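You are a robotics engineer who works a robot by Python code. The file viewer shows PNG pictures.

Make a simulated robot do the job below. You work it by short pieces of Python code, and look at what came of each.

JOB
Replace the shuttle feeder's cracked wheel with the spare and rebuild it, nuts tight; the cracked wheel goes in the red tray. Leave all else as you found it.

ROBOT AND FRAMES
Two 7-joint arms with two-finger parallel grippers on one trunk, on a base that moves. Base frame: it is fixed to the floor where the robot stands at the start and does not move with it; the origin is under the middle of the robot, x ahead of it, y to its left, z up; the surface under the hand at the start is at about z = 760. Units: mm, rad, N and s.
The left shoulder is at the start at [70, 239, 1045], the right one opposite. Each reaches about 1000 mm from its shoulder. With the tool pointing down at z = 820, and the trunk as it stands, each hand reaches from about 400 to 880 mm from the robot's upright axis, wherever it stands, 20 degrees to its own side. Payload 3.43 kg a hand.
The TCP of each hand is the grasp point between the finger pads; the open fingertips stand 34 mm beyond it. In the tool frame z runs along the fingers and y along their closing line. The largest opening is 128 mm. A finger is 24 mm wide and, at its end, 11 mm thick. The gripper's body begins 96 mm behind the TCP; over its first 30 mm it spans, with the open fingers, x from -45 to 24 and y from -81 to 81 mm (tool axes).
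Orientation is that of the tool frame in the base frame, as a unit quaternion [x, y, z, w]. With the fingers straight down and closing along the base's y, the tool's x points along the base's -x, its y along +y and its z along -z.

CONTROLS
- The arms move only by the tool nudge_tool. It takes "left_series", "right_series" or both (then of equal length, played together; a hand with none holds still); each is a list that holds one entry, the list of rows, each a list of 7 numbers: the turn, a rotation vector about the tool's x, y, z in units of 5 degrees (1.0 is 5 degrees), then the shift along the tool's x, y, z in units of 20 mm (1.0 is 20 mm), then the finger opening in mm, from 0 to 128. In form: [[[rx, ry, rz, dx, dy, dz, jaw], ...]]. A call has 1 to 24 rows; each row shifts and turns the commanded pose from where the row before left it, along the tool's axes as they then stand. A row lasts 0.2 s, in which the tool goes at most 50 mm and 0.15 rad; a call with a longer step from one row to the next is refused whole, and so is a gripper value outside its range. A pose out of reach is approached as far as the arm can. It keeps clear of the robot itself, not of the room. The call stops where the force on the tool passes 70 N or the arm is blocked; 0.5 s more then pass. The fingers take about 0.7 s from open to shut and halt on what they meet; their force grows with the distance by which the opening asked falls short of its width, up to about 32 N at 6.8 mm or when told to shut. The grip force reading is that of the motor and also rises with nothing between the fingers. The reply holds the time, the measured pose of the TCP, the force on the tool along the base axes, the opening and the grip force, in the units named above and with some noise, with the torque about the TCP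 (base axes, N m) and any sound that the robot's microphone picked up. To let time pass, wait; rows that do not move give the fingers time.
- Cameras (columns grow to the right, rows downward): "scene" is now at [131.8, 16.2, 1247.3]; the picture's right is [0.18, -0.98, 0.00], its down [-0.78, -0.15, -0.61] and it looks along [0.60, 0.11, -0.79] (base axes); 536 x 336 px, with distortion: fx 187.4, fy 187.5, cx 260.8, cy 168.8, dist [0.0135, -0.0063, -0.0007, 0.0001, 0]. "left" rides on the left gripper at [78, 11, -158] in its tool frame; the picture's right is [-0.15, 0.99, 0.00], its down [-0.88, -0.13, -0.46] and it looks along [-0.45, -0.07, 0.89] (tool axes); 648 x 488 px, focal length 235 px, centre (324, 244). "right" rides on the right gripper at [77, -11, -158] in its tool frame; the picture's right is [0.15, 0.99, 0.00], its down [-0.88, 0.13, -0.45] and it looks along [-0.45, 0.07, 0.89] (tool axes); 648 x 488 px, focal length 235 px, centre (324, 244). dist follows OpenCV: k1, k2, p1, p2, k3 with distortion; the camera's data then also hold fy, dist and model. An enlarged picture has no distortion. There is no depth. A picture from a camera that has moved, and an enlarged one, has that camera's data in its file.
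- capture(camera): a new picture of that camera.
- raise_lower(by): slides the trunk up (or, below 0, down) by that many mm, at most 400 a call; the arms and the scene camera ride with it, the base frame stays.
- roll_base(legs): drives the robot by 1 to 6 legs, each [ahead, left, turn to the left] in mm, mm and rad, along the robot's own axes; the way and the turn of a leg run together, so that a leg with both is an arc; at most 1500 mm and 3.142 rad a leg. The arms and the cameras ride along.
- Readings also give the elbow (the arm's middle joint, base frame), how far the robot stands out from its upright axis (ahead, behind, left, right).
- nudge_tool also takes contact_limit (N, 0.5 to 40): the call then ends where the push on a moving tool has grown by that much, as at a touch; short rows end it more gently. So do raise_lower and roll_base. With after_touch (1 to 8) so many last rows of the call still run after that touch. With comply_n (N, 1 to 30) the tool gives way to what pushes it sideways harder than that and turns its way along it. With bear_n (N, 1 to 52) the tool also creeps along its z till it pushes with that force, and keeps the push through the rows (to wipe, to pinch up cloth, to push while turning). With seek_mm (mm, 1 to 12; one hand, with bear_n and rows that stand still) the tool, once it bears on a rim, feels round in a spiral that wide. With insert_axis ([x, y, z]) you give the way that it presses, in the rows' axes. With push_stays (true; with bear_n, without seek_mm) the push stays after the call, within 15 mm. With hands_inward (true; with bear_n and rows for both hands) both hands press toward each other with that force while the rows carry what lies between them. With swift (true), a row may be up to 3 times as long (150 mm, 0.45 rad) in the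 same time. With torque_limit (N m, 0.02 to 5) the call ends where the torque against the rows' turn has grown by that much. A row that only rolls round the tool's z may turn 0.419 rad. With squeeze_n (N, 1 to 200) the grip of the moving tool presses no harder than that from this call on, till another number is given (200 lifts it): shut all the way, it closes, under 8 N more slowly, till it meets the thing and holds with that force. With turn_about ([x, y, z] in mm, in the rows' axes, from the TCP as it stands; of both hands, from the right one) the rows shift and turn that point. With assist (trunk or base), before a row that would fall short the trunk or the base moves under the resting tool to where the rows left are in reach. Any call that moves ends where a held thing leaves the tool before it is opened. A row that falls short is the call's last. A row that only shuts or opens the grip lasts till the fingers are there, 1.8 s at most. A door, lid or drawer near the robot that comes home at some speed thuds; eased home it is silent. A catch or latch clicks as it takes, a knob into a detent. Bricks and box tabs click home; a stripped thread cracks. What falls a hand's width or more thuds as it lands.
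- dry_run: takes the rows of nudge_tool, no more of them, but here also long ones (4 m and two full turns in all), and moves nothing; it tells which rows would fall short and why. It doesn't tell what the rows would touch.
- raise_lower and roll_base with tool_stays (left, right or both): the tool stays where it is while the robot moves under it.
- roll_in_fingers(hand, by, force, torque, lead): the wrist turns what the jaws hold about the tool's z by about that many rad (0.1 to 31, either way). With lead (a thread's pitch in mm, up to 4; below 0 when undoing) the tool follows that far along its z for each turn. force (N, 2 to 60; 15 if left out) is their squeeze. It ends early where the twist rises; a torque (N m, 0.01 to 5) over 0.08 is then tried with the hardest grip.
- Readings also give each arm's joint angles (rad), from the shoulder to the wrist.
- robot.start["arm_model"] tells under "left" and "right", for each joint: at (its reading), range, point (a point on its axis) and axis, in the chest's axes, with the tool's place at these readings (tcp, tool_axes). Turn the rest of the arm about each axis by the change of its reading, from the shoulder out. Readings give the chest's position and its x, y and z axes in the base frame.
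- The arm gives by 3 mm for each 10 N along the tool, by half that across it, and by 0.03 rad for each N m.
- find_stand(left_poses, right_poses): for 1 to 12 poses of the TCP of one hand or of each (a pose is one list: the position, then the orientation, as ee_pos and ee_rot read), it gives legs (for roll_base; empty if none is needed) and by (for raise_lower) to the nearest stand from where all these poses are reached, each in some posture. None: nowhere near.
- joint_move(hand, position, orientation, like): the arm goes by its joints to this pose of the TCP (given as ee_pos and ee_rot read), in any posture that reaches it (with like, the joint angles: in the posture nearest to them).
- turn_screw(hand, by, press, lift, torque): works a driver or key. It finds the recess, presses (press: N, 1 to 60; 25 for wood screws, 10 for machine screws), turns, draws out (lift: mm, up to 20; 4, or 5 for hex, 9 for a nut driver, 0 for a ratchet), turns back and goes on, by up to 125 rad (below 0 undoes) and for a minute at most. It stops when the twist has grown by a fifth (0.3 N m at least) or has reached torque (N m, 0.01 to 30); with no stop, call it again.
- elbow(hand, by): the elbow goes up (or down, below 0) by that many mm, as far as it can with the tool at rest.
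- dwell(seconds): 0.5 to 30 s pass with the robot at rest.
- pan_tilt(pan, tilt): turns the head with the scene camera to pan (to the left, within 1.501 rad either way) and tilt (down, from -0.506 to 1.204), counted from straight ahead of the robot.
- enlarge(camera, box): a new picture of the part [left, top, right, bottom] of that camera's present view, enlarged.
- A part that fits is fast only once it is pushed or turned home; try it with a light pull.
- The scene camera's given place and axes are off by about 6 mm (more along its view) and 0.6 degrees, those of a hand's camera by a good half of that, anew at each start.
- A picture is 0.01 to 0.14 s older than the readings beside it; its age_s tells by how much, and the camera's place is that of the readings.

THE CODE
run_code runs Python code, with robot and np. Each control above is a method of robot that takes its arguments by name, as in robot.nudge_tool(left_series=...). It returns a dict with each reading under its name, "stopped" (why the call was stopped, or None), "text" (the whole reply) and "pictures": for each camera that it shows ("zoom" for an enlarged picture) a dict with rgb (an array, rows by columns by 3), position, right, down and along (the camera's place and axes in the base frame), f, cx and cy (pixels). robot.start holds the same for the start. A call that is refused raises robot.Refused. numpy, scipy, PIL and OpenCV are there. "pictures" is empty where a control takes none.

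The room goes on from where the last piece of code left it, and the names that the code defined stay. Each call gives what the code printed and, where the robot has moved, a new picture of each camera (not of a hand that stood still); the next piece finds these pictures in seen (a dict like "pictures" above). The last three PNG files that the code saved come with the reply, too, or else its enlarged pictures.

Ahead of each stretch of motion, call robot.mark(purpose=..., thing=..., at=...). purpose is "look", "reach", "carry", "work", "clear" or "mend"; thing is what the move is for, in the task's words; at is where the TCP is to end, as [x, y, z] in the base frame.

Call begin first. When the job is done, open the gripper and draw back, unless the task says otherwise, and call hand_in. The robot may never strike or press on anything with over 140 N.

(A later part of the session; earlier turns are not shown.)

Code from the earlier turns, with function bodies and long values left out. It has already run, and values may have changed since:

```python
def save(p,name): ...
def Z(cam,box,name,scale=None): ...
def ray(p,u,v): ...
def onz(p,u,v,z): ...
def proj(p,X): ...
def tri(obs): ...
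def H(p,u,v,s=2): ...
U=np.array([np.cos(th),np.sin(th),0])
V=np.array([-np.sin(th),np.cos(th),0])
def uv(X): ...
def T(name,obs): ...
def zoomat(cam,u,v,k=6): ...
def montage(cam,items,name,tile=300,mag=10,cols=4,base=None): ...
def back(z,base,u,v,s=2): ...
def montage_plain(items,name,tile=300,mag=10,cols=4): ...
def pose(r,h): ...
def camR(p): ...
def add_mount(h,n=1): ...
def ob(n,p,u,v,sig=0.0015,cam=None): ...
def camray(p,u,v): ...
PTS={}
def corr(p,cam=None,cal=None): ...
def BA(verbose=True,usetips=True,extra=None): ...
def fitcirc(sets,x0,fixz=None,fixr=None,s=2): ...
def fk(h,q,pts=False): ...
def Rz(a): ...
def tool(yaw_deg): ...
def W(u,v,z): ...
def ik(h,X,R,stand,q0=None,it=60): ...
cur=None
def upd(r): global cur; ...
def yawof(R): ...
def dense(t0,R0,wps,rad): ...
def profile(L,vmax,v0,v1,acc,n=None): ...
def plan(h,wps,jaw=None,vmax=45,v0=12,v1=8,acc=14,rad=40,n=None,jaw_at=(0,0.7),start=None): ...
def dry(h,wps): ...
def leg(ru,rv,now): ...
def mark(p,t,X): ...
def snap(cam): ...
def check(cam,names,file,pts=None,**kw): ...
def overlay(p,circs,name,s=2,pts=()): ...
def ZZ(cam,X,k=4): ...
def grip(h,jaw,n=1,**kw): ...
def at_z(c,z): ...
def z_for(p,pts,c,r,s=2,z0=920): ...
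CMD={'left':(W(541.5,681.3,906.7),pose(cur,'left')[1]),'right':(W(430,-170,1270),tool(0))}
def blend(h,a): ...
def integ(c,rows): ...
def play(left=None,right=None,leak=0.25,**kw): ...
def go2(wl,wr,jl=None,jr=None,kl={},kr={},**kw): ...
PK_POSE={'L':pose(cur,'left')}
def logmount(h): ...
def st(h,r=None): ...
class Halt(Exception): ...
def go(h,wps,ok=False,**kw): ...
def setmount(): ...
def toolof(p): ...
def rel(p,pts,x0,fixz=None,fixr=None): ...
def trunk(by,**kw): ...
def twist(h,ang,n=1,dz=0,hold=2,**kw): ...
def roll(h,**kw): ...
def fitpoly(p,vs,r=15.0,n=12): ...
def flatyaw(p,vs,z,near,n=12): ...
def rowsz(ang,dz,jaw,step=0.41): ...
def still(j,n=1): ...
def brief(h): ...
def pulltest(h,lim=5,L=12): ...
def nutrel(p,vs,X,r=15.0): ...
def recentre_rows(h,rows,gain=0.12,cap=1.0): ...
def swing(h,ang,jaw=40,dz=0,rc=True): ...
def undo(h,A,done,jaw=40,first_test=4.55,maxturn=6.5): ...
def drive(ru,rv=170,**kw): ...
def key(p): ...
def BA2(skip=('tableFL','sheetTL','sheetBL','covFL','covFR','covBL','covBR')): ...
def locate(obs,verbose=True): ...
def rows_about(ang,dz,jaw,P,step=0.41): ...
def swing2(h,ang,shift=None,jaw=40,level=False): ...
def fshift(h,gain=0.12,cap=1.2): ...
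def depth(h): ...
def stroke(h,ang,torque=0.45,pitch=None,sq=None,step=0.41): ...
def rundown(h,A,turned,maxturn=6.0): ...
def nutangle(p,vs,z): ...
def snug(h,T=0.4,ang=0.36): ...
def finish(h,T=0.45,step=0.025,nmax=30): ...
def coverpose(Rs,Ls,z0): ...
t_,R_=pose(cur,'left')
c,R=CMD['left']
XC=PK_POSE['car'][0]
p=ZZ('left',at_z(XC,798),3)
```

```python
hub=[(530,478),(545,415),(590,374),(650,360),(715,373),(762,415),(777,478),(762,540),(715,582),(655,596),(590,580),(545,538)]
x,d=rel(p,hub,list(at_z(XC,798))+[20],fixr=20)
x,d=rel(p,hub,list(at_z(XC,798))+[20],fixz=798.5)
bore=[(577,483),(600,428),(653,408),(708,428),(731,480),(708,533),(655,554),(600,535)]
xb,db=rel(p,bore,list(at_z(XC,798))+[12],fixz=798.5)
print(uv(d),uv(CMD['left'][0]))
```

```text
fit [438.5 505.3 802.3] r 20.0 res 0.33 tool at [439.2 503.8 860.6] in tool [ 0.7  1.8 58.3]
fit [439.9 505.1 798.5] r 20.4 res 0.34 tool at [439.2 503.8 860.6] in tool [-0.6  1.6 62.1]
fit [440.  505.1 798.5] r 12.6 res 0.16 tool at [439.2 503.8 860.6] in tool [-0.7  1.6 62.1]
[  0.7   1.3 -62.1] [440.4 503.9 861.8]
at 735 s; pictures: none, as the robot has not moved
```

```python
c,R=CMD['left']
tgt=W(440.3,504.8,821)
go('left',[(tgt+[0,0,20],tool(0)),(tgt,tool(0))],rad=3,vmax=18,v0=10,v1=5)
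grip('left',0,squeeze_n=200)
print(cur['left_ft_force'])
S=PTS['pin']
c,R=CMD['left']
mark('carry','carousel',at_z(S,971))
go('left',[(at_z(c,1050),tool(0)),(at_z(S,1050),tool(0)),(at_z(S,1032),tool(0))],rad=25,v0=6,vmax=40)
tp,Rp=pose(cur,'left')
p=ZZ('left',tp+Rp@[0,0,30],4); overlay(p,[list(tp+Rp@[0,0,22.5])+[20.3],list(S)+[5]],'a.png')
m=check('left',['studFR','shaftL','shaftR','nutFL','nutBR','studBL'],'b.png',mag=8)
print(list(m.keys()))
```

```text
left uv [440.2 506.9 819.3] yaw 0.1 tilt [0.04, -0.23] F [-0.2 -0.8 -0.9] T [-0.01, 0.02, 0.0] jaw 59.6 0.1 stop: None
    mount [  77.4   11.4 -160.5] chest [ -16.9  167.9 1438.4]
    aim err [-0.1  2.1 -1.7]
left uv [439.8 506.4 819.1] yaw 0.1 tilt [-0.07, -0.25] F [-0.4  0.8  2. ] T [0.25, -0.09, 0.06] jaw 40.2 32.2 stop: None
    mount [  77.6   11.3 -160.5] chest [ -16.9  167.9 1438.4]
[-0.1, 0.9, 2.0]
left uv [ 428.   214.1 1030.1] yaw 0.1 tilt [-0.07, -0.25] F [ 0.6  0.2 -0.5] T [-0.01, -0.01, 0.04] jaw 40.2 32.4 stop: None
    mount [  76.9   12.5 -159.9] chest [ -15.3  167.7 1439.4]
    aim err [-0.6 -0.5 -1.9]
['studFR', 'shaftL', 'shaftR', 'nutFL', 'nutBR', 'studBL']
at 742 s; pictures: scene, left, a.png, b.png
```

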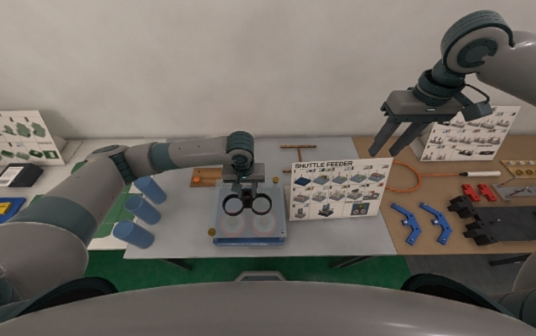

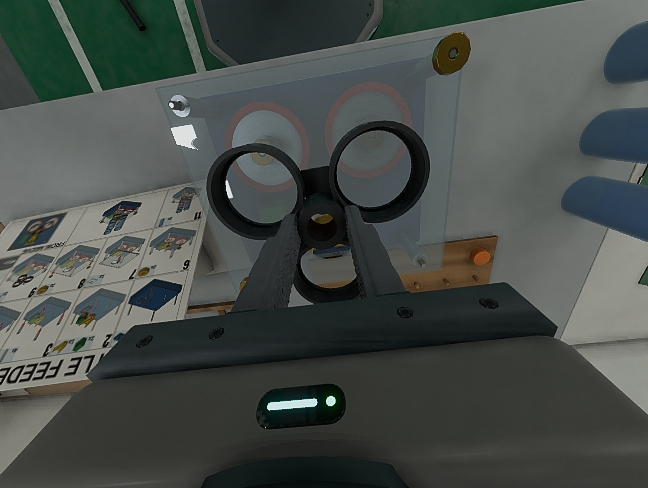

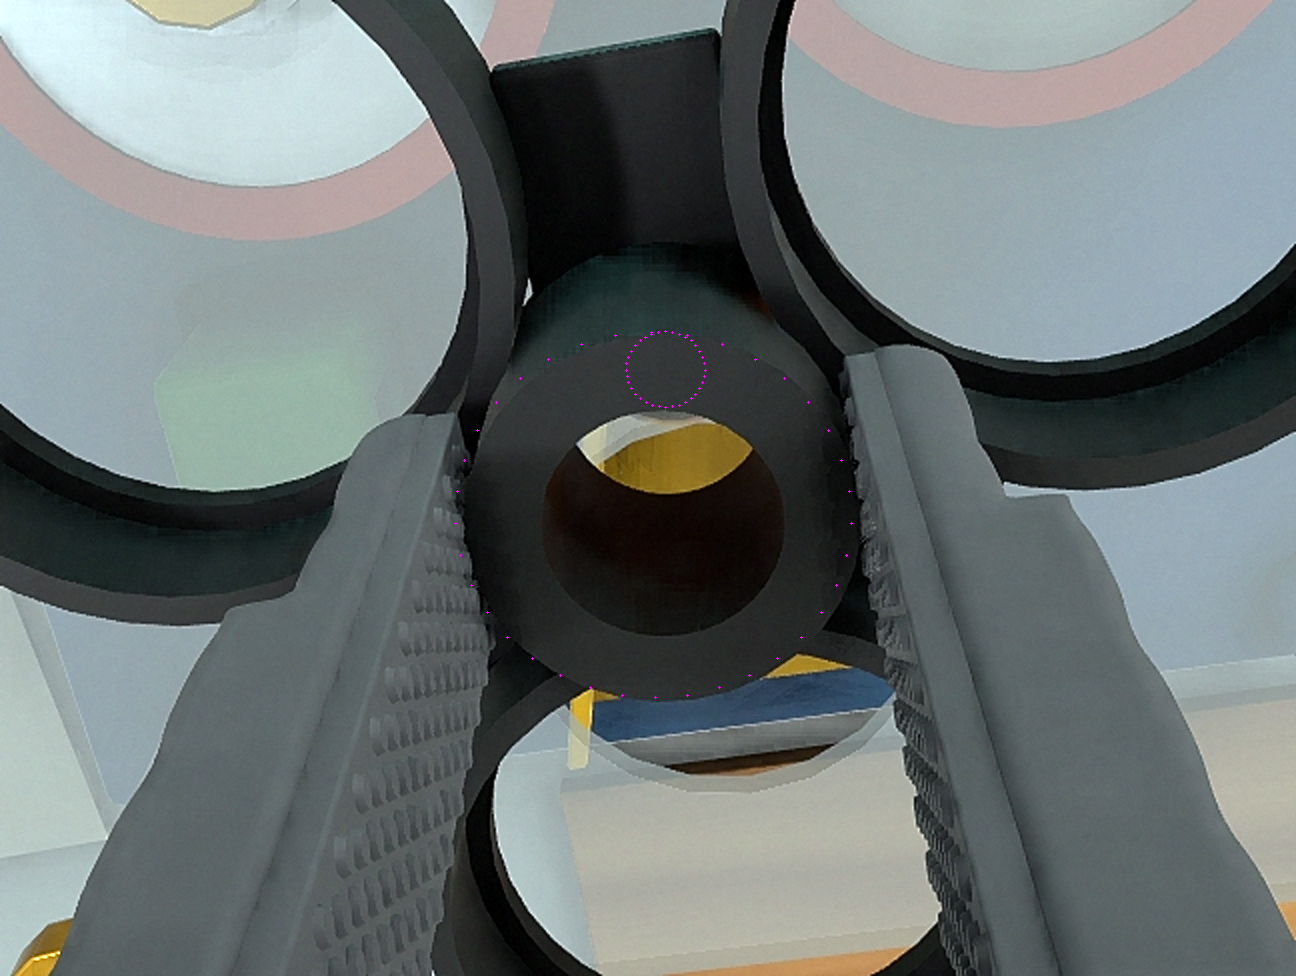

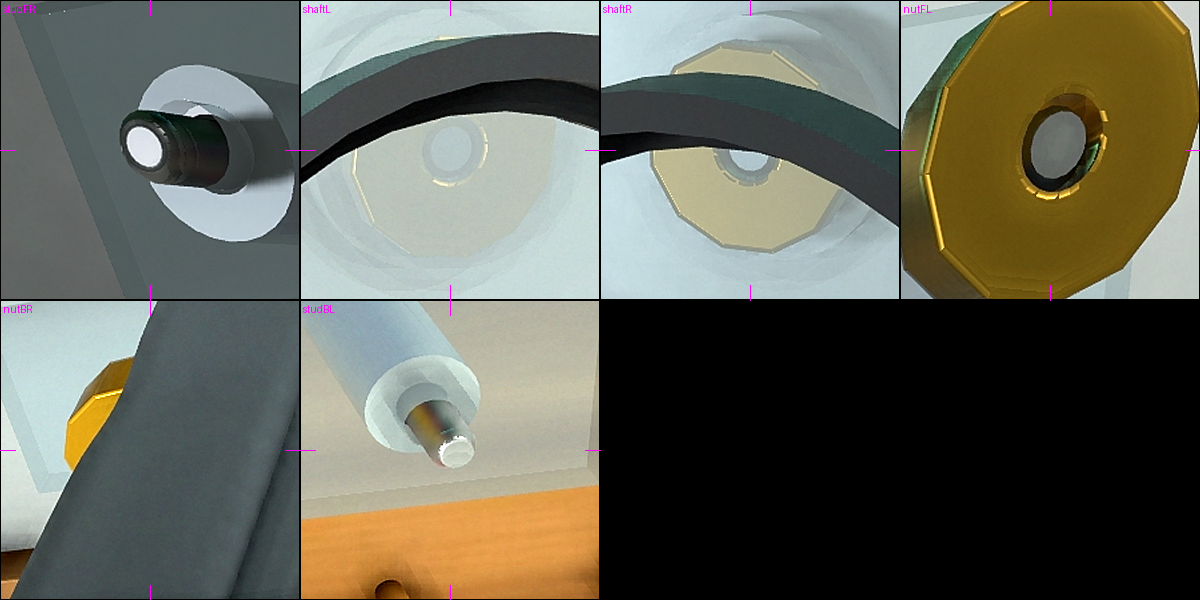

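```python
fix=locate([('studFR',m['studFR'],144,147),('shaftL',m['shaftL'],454,148),('nutFL',m['nutFL'],1059,144),('studBL',m['studBL'],456,453)])
bore=[(543,523),(576,444),(662,411),(752,447),(783,522),(750,602),(664,635),(578,603)]
x,d=rel(p,bore,list(tp+Rp@[0,0,22.5])+[12.6],fixr=12.6)
OFFC=toolof(p)[1].T@d
x2,d2=rel(fix(p),bore,list(tp+Rp@[0,0,22.5])+[12.6],fixr=12.6)
x3,d3=rel(fix(p),bore,list(tp+Rp@[0,0,22.5])+[12.6],fixz=toolof(fix(p))[0][2]-21.5)
SP=W(428.2,215.0,957)
print('bore - pin',uv(x2[:3]-SP),uv(x3[:3]-SP),uv(CMD['left'][0]))
low=[(576,444),(610,478),(665,494),(720,480),(752,448)]
x4,d4=rel(fix(p),low,list(tp+Rp@[0,0,60])+[12.6],fixz=x3[2]-39)
overlay(fix(p),[list(x3[:3])+[12.6],list(x3[:3]-[0,0,39])+[12.6],list(at_z(SP,949))+[12],list(SP)+[5]],'a.png')
```

```text
locate shift [ 0.2 -0.3 -1.5] rot [0.0, -0.0, -0.02] res [0.08, 0.04, 0.05, 0.06]
fit [ 429.3  214.8 1005.5] r 12.6 res 0.13 tool at [ 428.8  215.  1030.3] in tool [-0.5 -0.1 24.8]
fit [ 429.5  214.4 1004.1] r 12.6 res 0.13 tool at [ 429.   214.7 1028.8] in tool [-0.5 -0.1 24.8]
fit [ 428.1  214.7 1007.3] r 12.4 res 0.13 tool at [ 429.   214.7 1028.8] in tool [ 0.9  0.1 21.5]
bore - pin [ 1.3 -0.6 47.1] [-0.1 -0.3 50.3] [ 428.4  214.5 1031.5]
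fit [428.1 214.5 968.3] r 12.3 res 0.08 tool at [ 429.   214.7 1028.8] in tool [ 0.8  0.1 60.5]
at 742 s; pictures: a.png
```

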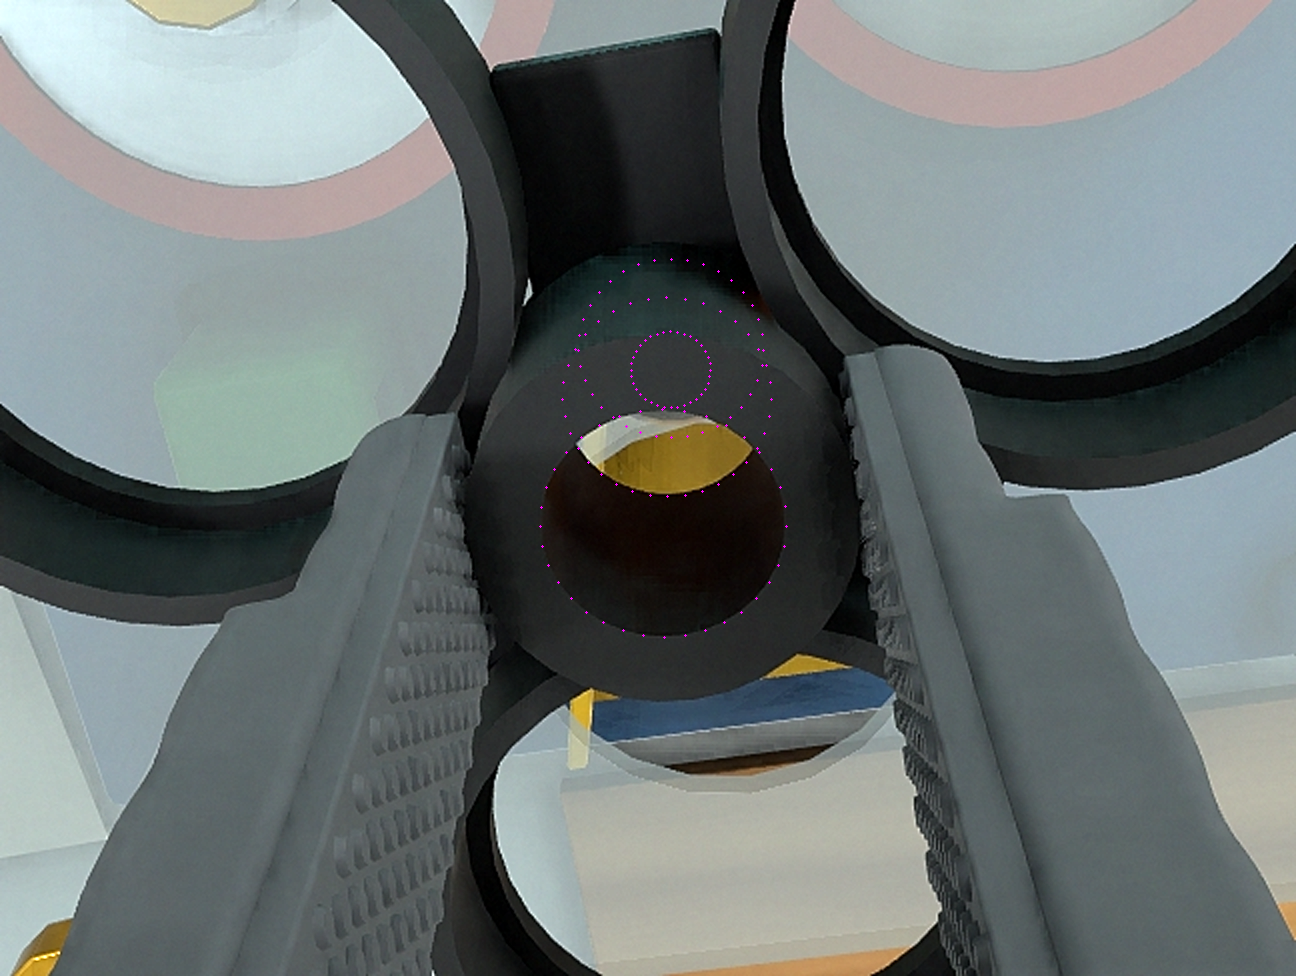

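```python
c,R=CMD['left']
c2=c-0.2*U+0.2*V
go('left',[(at_z(c2,1020),R),(at_z(c2,963),R)],rad=1,vmax=4,v0=4,v1=3,contact_limit=6,ok=True)
tp,Rp=pose(cur,'left')
p=ZZ('left',tp+Rp@[0,0,30],4); overlay(p,[],'a.png')
```

```text
left uv [429.1 214.3 969.6] yaw 0.1 tilt [-0.07, -0.25] F [-1.1 -0.8 -1.4] T [-0.01, 0.01, 0.0] jaw 40.2 32.2 stop: stopped in row 18 (left hand): the force on the tool changed by as much as was asked; the commanded pose now lies on the row's line, as far along as the tool got
    ["stopped in row 18 (left hand): the force on the tool changed by as much as was asked; the commanded pose now lies on the row's line, as far along as the tool got"]
    mount [  78.4   12.2 -159.3] chest [ -15.1  167.5 1439.3]
    aim err [ 0.9 -0.4  6.6]
at 746 s; pictures: scene, left, a.png
```

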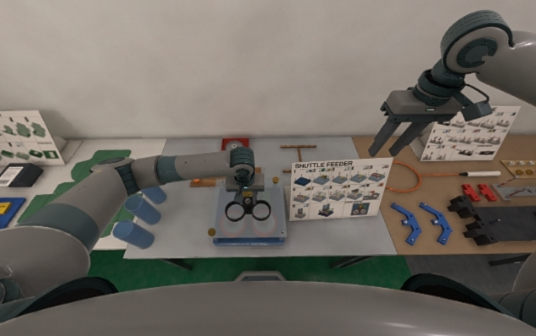

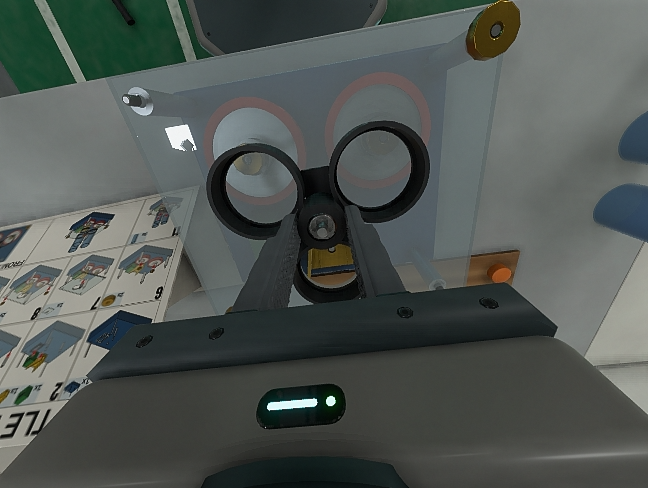

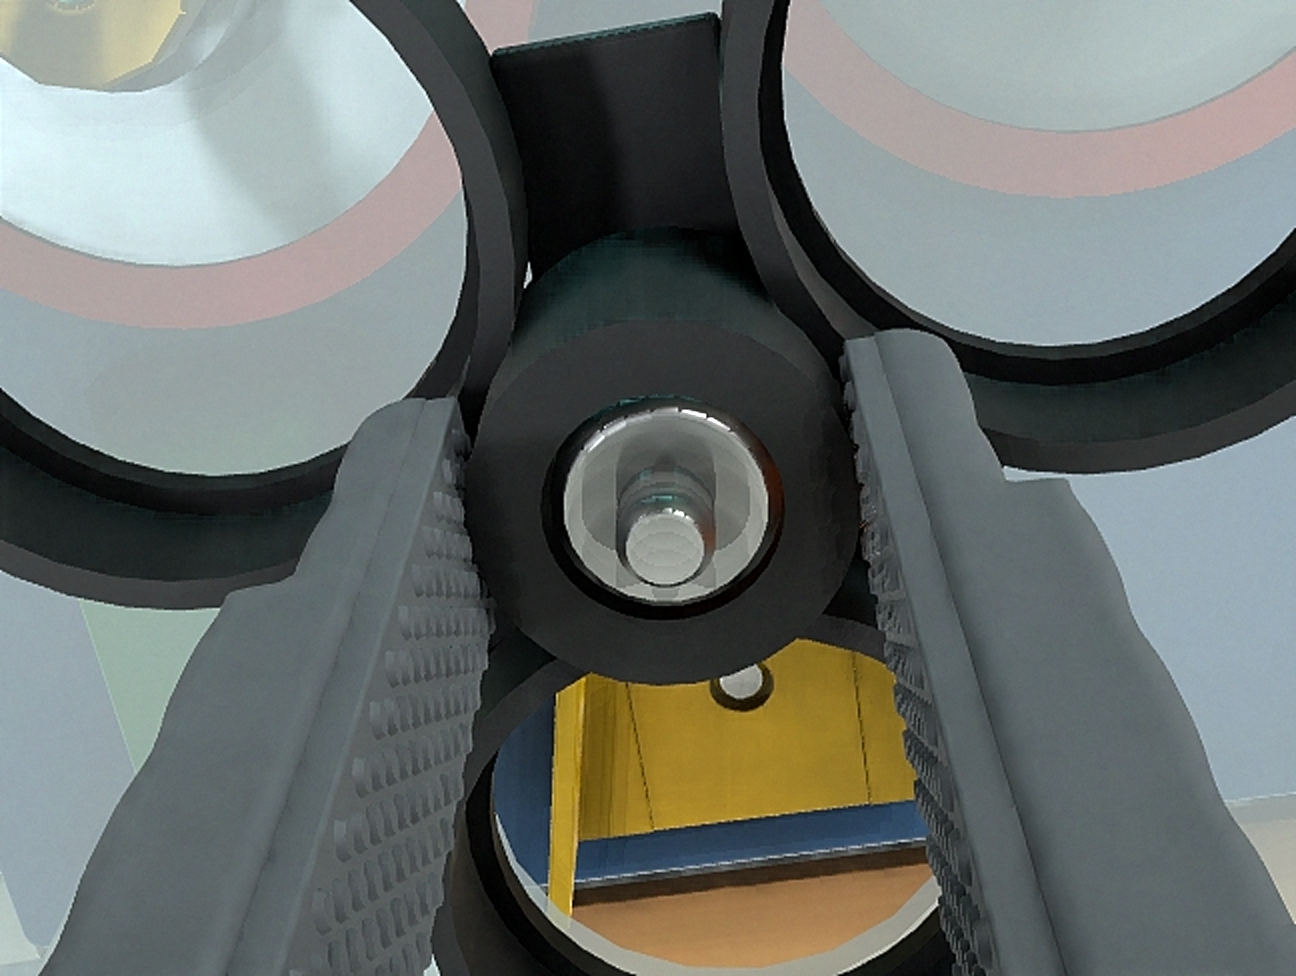

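```python
c,R=CMD['left']
mark('clear','carousel',at_z(c,1010))
play(left=still(56),leak=0); brief('left')
t_,R_=pose(cur,'left'); print('cmd yaw',yawof(CMD['left'][1]),'meas',yawof(R_), uv(CMD['left'][0]-t_))
XK=PK_POSE['cap'][0]
mark('reach','cap',at_z(XK,803))
go('left',[(at_z(c,1030),tool(0)),(at_z(XK,1010),tool(0)),(at_z(XK,838),tool(0))],rad=35)
p=ZZ('left',at_z(XK,782),5)
overlay(p,[list(at_z(XK,782))+[16]],'a.png')
```

```text
t746 [429.1 214.3 969.4] yaw 0 tilt [-0.1, -0.1] meanF [-0.2  0.3 -0.5] Tz 0.0 jaw 56.2 elb 1198 j7 1.513  []
cmd yaw 0.013905361539315209 meas 0.05555234945984466 [-1.   0.3  0.2]
left uv [639.5 502.  838. ] yaw 0.1 tilt [-0.16, 0.2] F [0.3 0.3 0.2] T [0.0, -0.05, 0.0] jaw 56.2 0.1 stop: None
    mount [  79.8   12.2 -158.3] chest [ -15.9  168.1 1437.3]
    aim err [2.7 0.2 0. ]
at 751 s; pictures: scene, left, a.png
```

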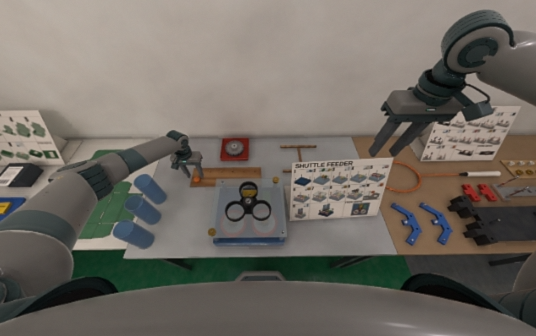

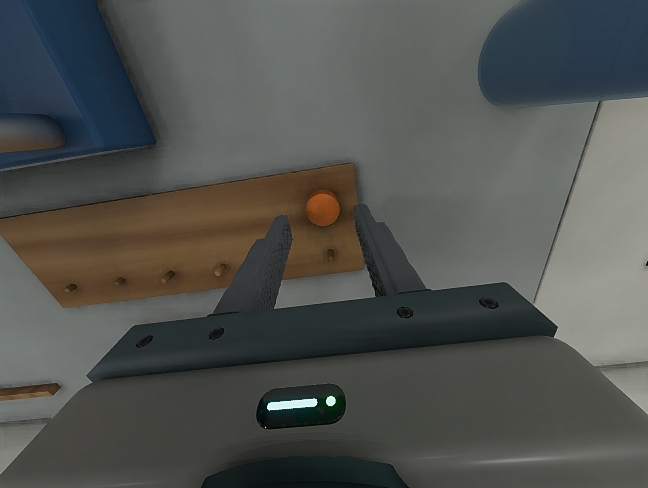

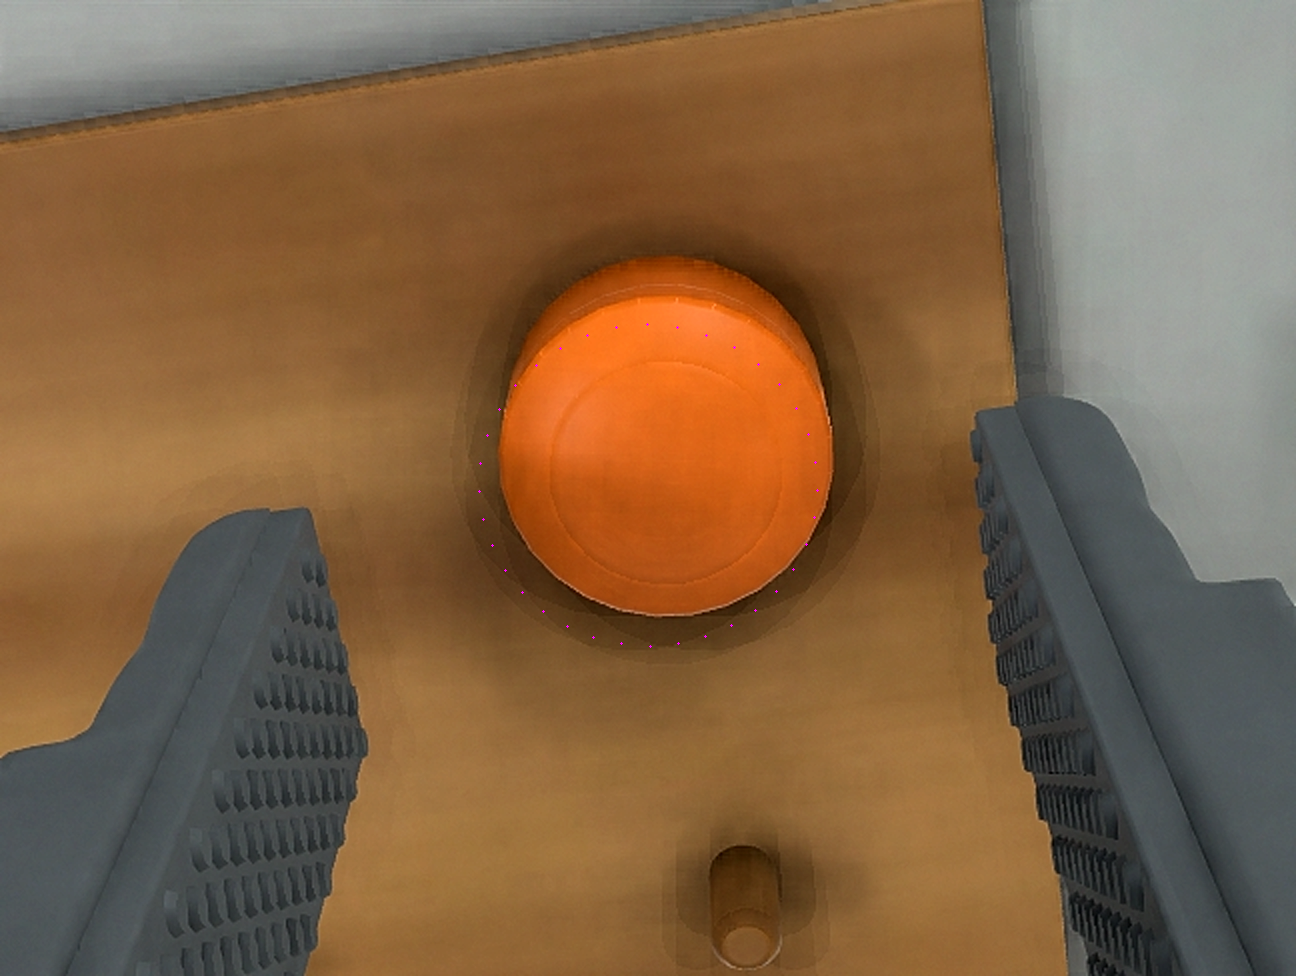

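```python
rim=[(500,458),(520,383),(575,321),(665,296),(755,320),(812,380),(833,455),(812,537),(755,594),(667,616),(580,594),(522,538)]
x,d=rel(p,rim,list(at_z(XK,781))+[16],fixr=16)
x,d=rel(p,rim,list(at_z(XK,781))+[16],fixz=780)
top=[(550,470),(582,397),(665,361),(750,396),(782,472),(748,552),(667,583),(585,552)]
xt,dt=rel(p,top,list(at_z(XK,783))+[11],fixz=783)
print(uv(d),uv(CMD['left'][0]))
```

```text
fit [635.4 503.8 778.7] r 16.0 res 0.16 tool at [638.2 502.5 837.1] in tool [ 2.9  1.1 58.4]
fit [634.9 503.9 780. ] r 15.9 res 0.16 tool at [638.2 502.5 837.1] in tool [ 3.3  1.2 57.1]
fit [635.2 503.8 783. ] r 10.9 res 0.07 tool at [638.2 502.5 837.1] in tool [ 3.1  1.1 54.1]
[ -3.3   1.4 -57.1] [637.4 501.9 838. ]
at 751 s; pictures: none, as the robot has not moved
```

```python
tgt=W(635.3,503.0,803.3)
go('left',[(tgt+[0,0,18],tool(0)),(tgt,tool(0))],rad=3,vmax=16,v0=10,v1=5)
grip('left',0,squeeze_n=200)
print(cur['left_ft_force'])
tp,Rp=pose(cur,'left')
p=ZZ('left',tp+Rp@[0,0,22],6); overlay(p,[list(tp+Rp@[0,0,22.5])+[16]],'a.png')
```

```text
left uv [635.3 502.  802.9] yaw 0.1 tilt [-0.16, 0.2] F [0.4 0.1 0. ] T [0.03, 0.02, -0.01] jaw 56.2 0.1 stop: None
    mount [  77.4   14.  -160.4] chest [ -15.8  167.9 1437.3]
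    aim err [-0.  -1.  -0.4]
left uv [635.1 501.8 802.5] yaw 0.1 tilt [-0.16, 0.2] F [-0.5  0.2  1.6] T [0.01, 0.0, 0.01] jaw 30.7 32.2 stop: None
    mount [  77.4   13.8 -160.5] chest [ -16.   167.9 1437.3]
[-0.4, 0.4, 1.6]
at 753 s; pictures: scene, left, a.png
```

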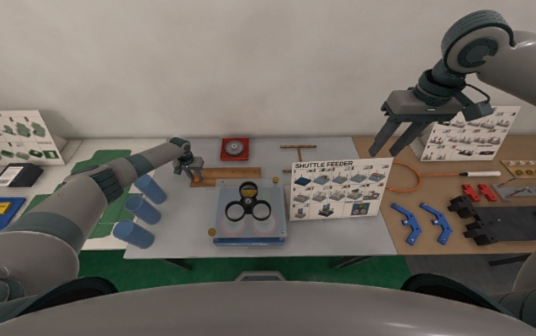

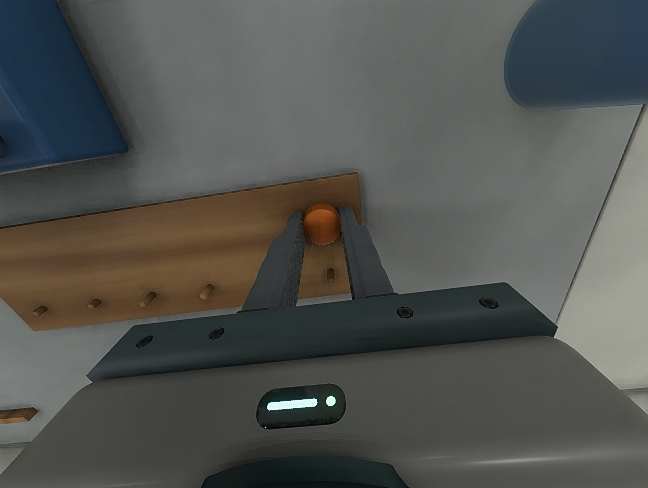

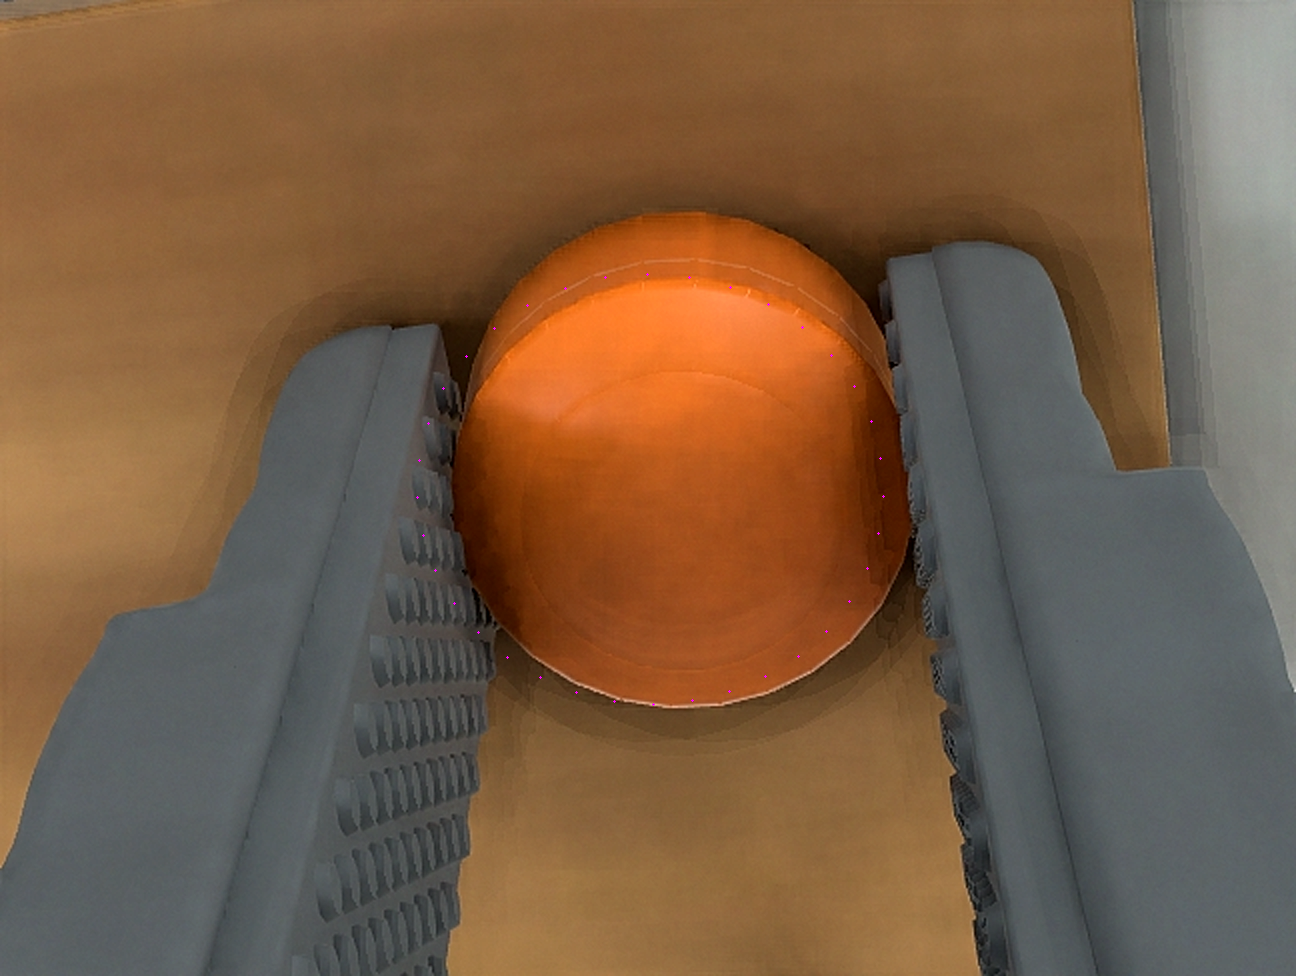

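```python
c,R=CMD['left']
SP=W(428.4,214.6,957)
mark('carry','cap',at_z(SP,983))
go('left',[(at_z(c,1030),tool(0)),(at_z(SP,1030),tool(0)),(at_z(SP,1001),tool(0))],rad=30)
tp,Rp=pose(cur,'left')
p=ZZ('left',tp+Rp@[0,0,30],5); overlay(p,[list(tp+Rp@[0,0,22.5])+[16],list(at_z(SP,948.5))+[20.3]],'a.png')
m=check('left',['studFR','shaftL','shaftR','nutFL','studBL'],'b.png',mag=8)
print(list(m.keys()))
```

```text
left uv [ 429.1  214.8 1002.4] yaw 0.1 tilt [0.13, -0.09] F [ 0.5 -0.9 -0.9] T [0.06, 0.0, 0.03] jaw 30.7 32.2 stop: None
    mount [  79.6   12.1 -158.8] chest [ -15.6  165.7 1439.5]
    aim err [0.7 0.2 1.4]
['studFR', 'shaftL', 'shaftR', 'nutFL', 'studBL']
at 757 s; pictures: scene, left, a.png, b.png
```

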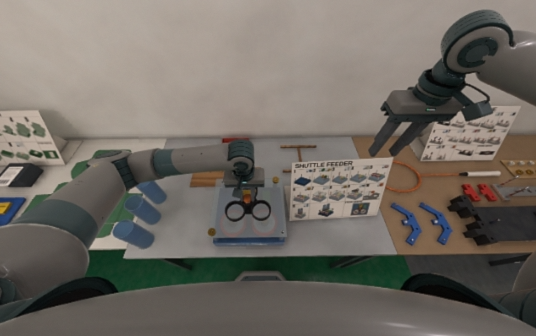

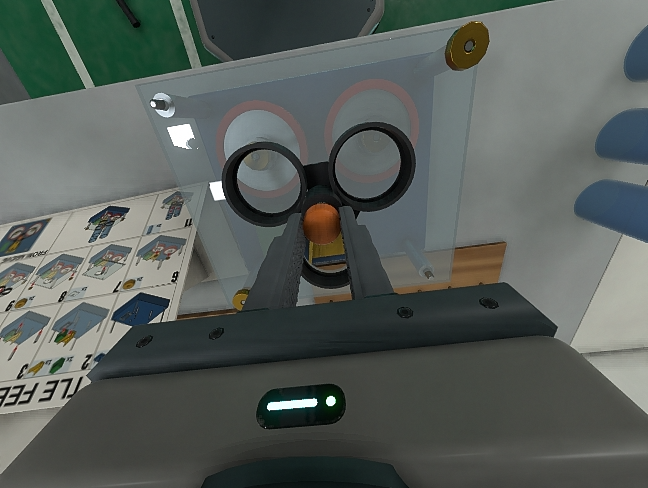

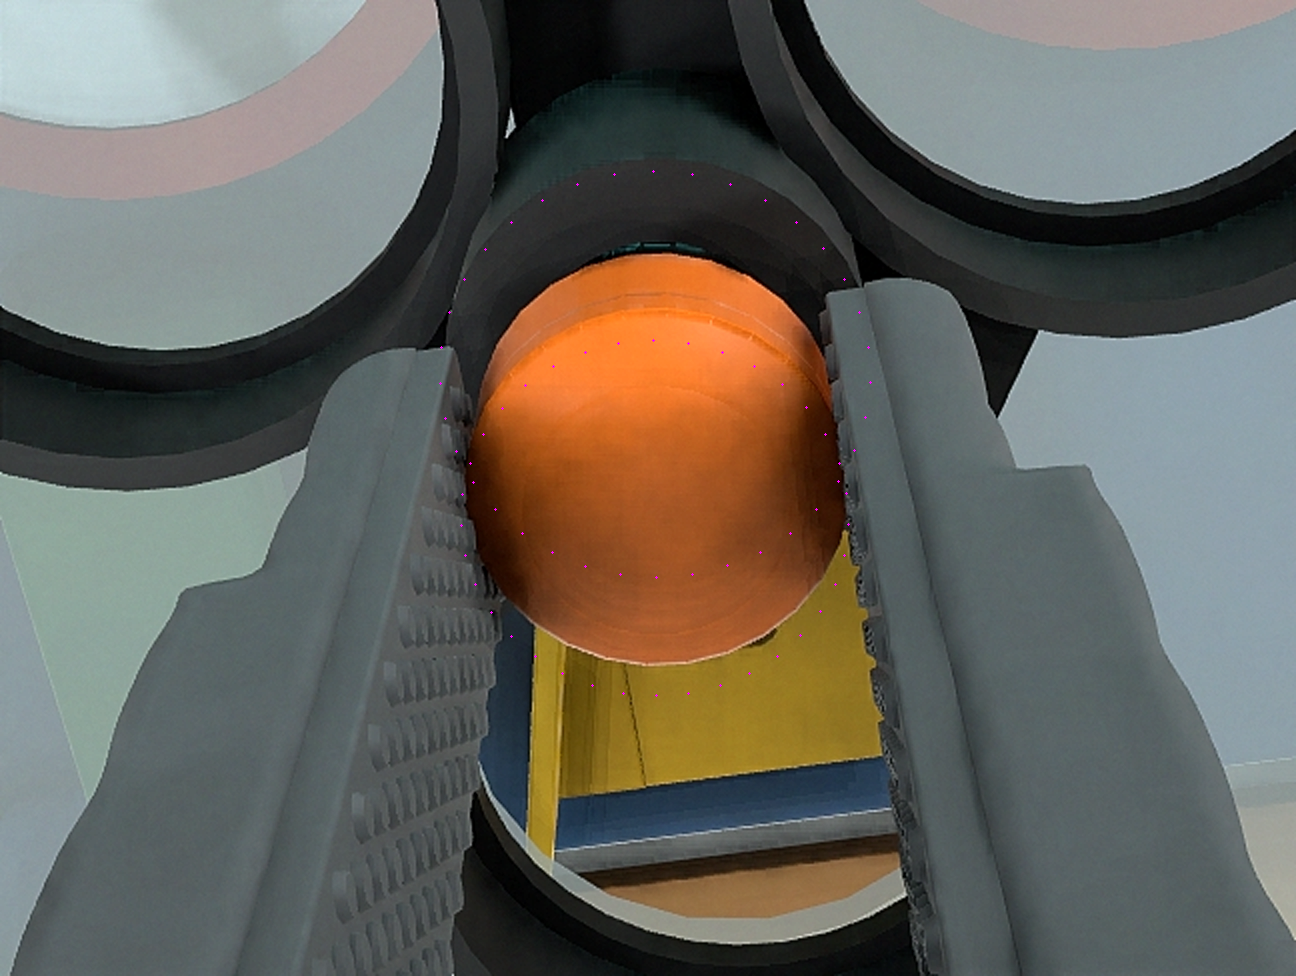

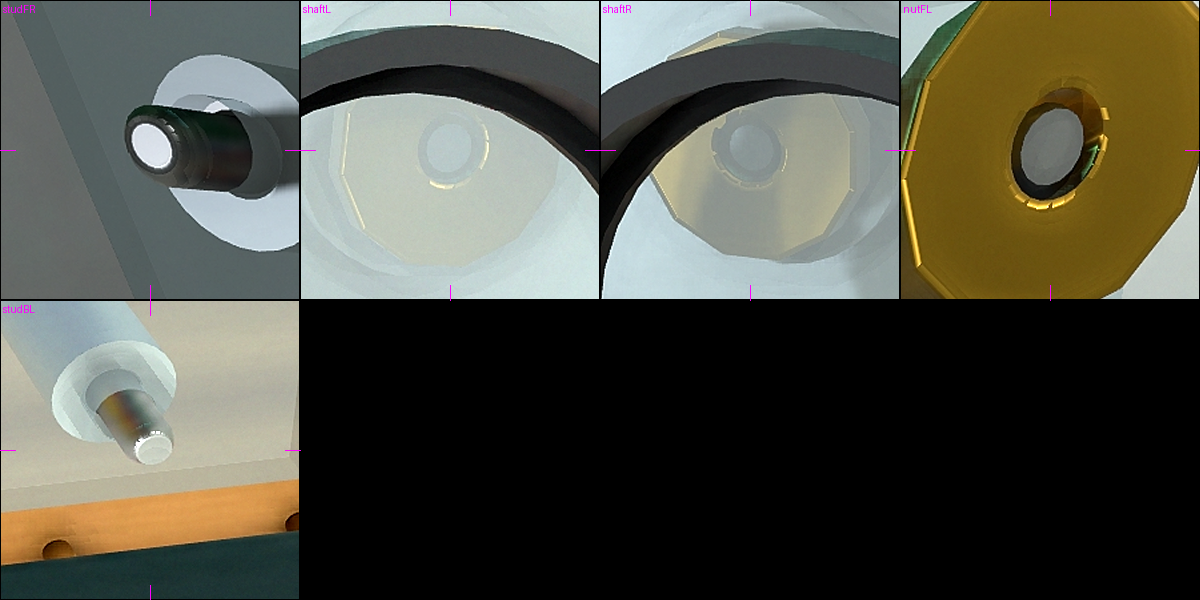

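```python
fix=locate([('studFR',m['studFR'],152,146),('shaftL',m['shaftL'],449,146),('shaftR',m['shaftR'],751,147),('nutFL',m['nutFL'],1052,147),('studBL',m['studBL'],153,450)])
rim=[(467,480),(490,392),(560,332),(655,308),(755,338),(825,410),(845,490),(822,578),(757,641),(655,665),(560,640),(495,580)]
q=fix(p)
x2,d2=rel(q,rim,list(tp+Rp@[0,0,22.5])+[16],fixr=15.9)
x3,d3=rel(q,rim,list(tp+Rp@[0,0,22.5])+[16],fixz=toolof(q)[0][2]-22.5)
hub=[(448,320),(480,240),(530,196),(590,167),(655,160),(730,171),(790,202),(835,248)]
x4,d4=rel(q,hub,list(at_z(SP,948.5))+[20.3],fixz=947.5)
print('cap - pin',uv(x2[:3]-SP),uv(x3[:3]-SP),'cap-hub',uv(x3[:3]-x4[:3]),uv(CMD['left'][0]))
```

```text
locate shift [ 0.5 -0.1  0. ] rot [-0.01, 0.05, 0.0] res [0.12, 0.36, 0.05, 0.11, 0.25]
fit [427.5 215.  978.1] r 15.9 res 0.27 tool at [ 427.7  215.1 1001.6] in tool [ 0.2 -0.1 23.5]
fit [427.1 215.1 979.1] r 15.8 res 0.27 tool at [ 427.7  215.1 1001.6] in tool [ 0.6 -0.  22.5]
fit [427.9 214.7 947.5] r 20.3 res 0.25 tool at [ 427.7  215.1 1001.6] in tool [-0.1 -0.3 54.1]
cap - pin [-0.9  0.4 21.1] [-1.3  0.5 22.1] cap-hub [-0.7  0.3 31.6] [ 428.6  214.7 1001.4]
at 757 s; pictures: none, as the robot has not moved
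```

```python
c,R=CMD['left']
c2=c+0.5*U-0.3*V
go('left',[(at_z(c2,997),R),(at_z(c2,979),R)],rad=0.5,vmax=2,v0=2,v1=1.5,acc=0.3,contact_limit=6,ok=True)
print([l for l in cur['text'].split('\n') if 'hear' in l])
tp,Rp=pose(cur,'left')
p=ZZ('left',tp+Rp@[0,0,30],5); overlay(p,[],'a.png')
ms=check('scene',['pin'],'b.png',mag=14,tile=500)
mr=check('right',['pin'],'c.png',mag=14,tile=500)
```

```text
left uv [428.4 215.  987.2] yaw 0.1 tilt [0.02, -0.11] F [-0.7 -0.5  2.2] T [0.0, 0.0, 0.02] jaw 30.7 32.0 stop: stopped in row 11 (left hand): the force on the tool changed by as much as was asked; the commanded pose now lies on the row's line, as far along as the tool got
    ["stopped in row 11 (left hand): the force on the tool changed by as much as was asked; the commanded pose now lies on the row's line, as far along as the tool got"]
    mount [  78.3   12.1 -159. ] chest [ -15.6  165.6 1439.4]
    aim err [-0.6  0.7  8.2]
[]
at 760 s; pictures: scene, left, a.png, b.png, c.png
```

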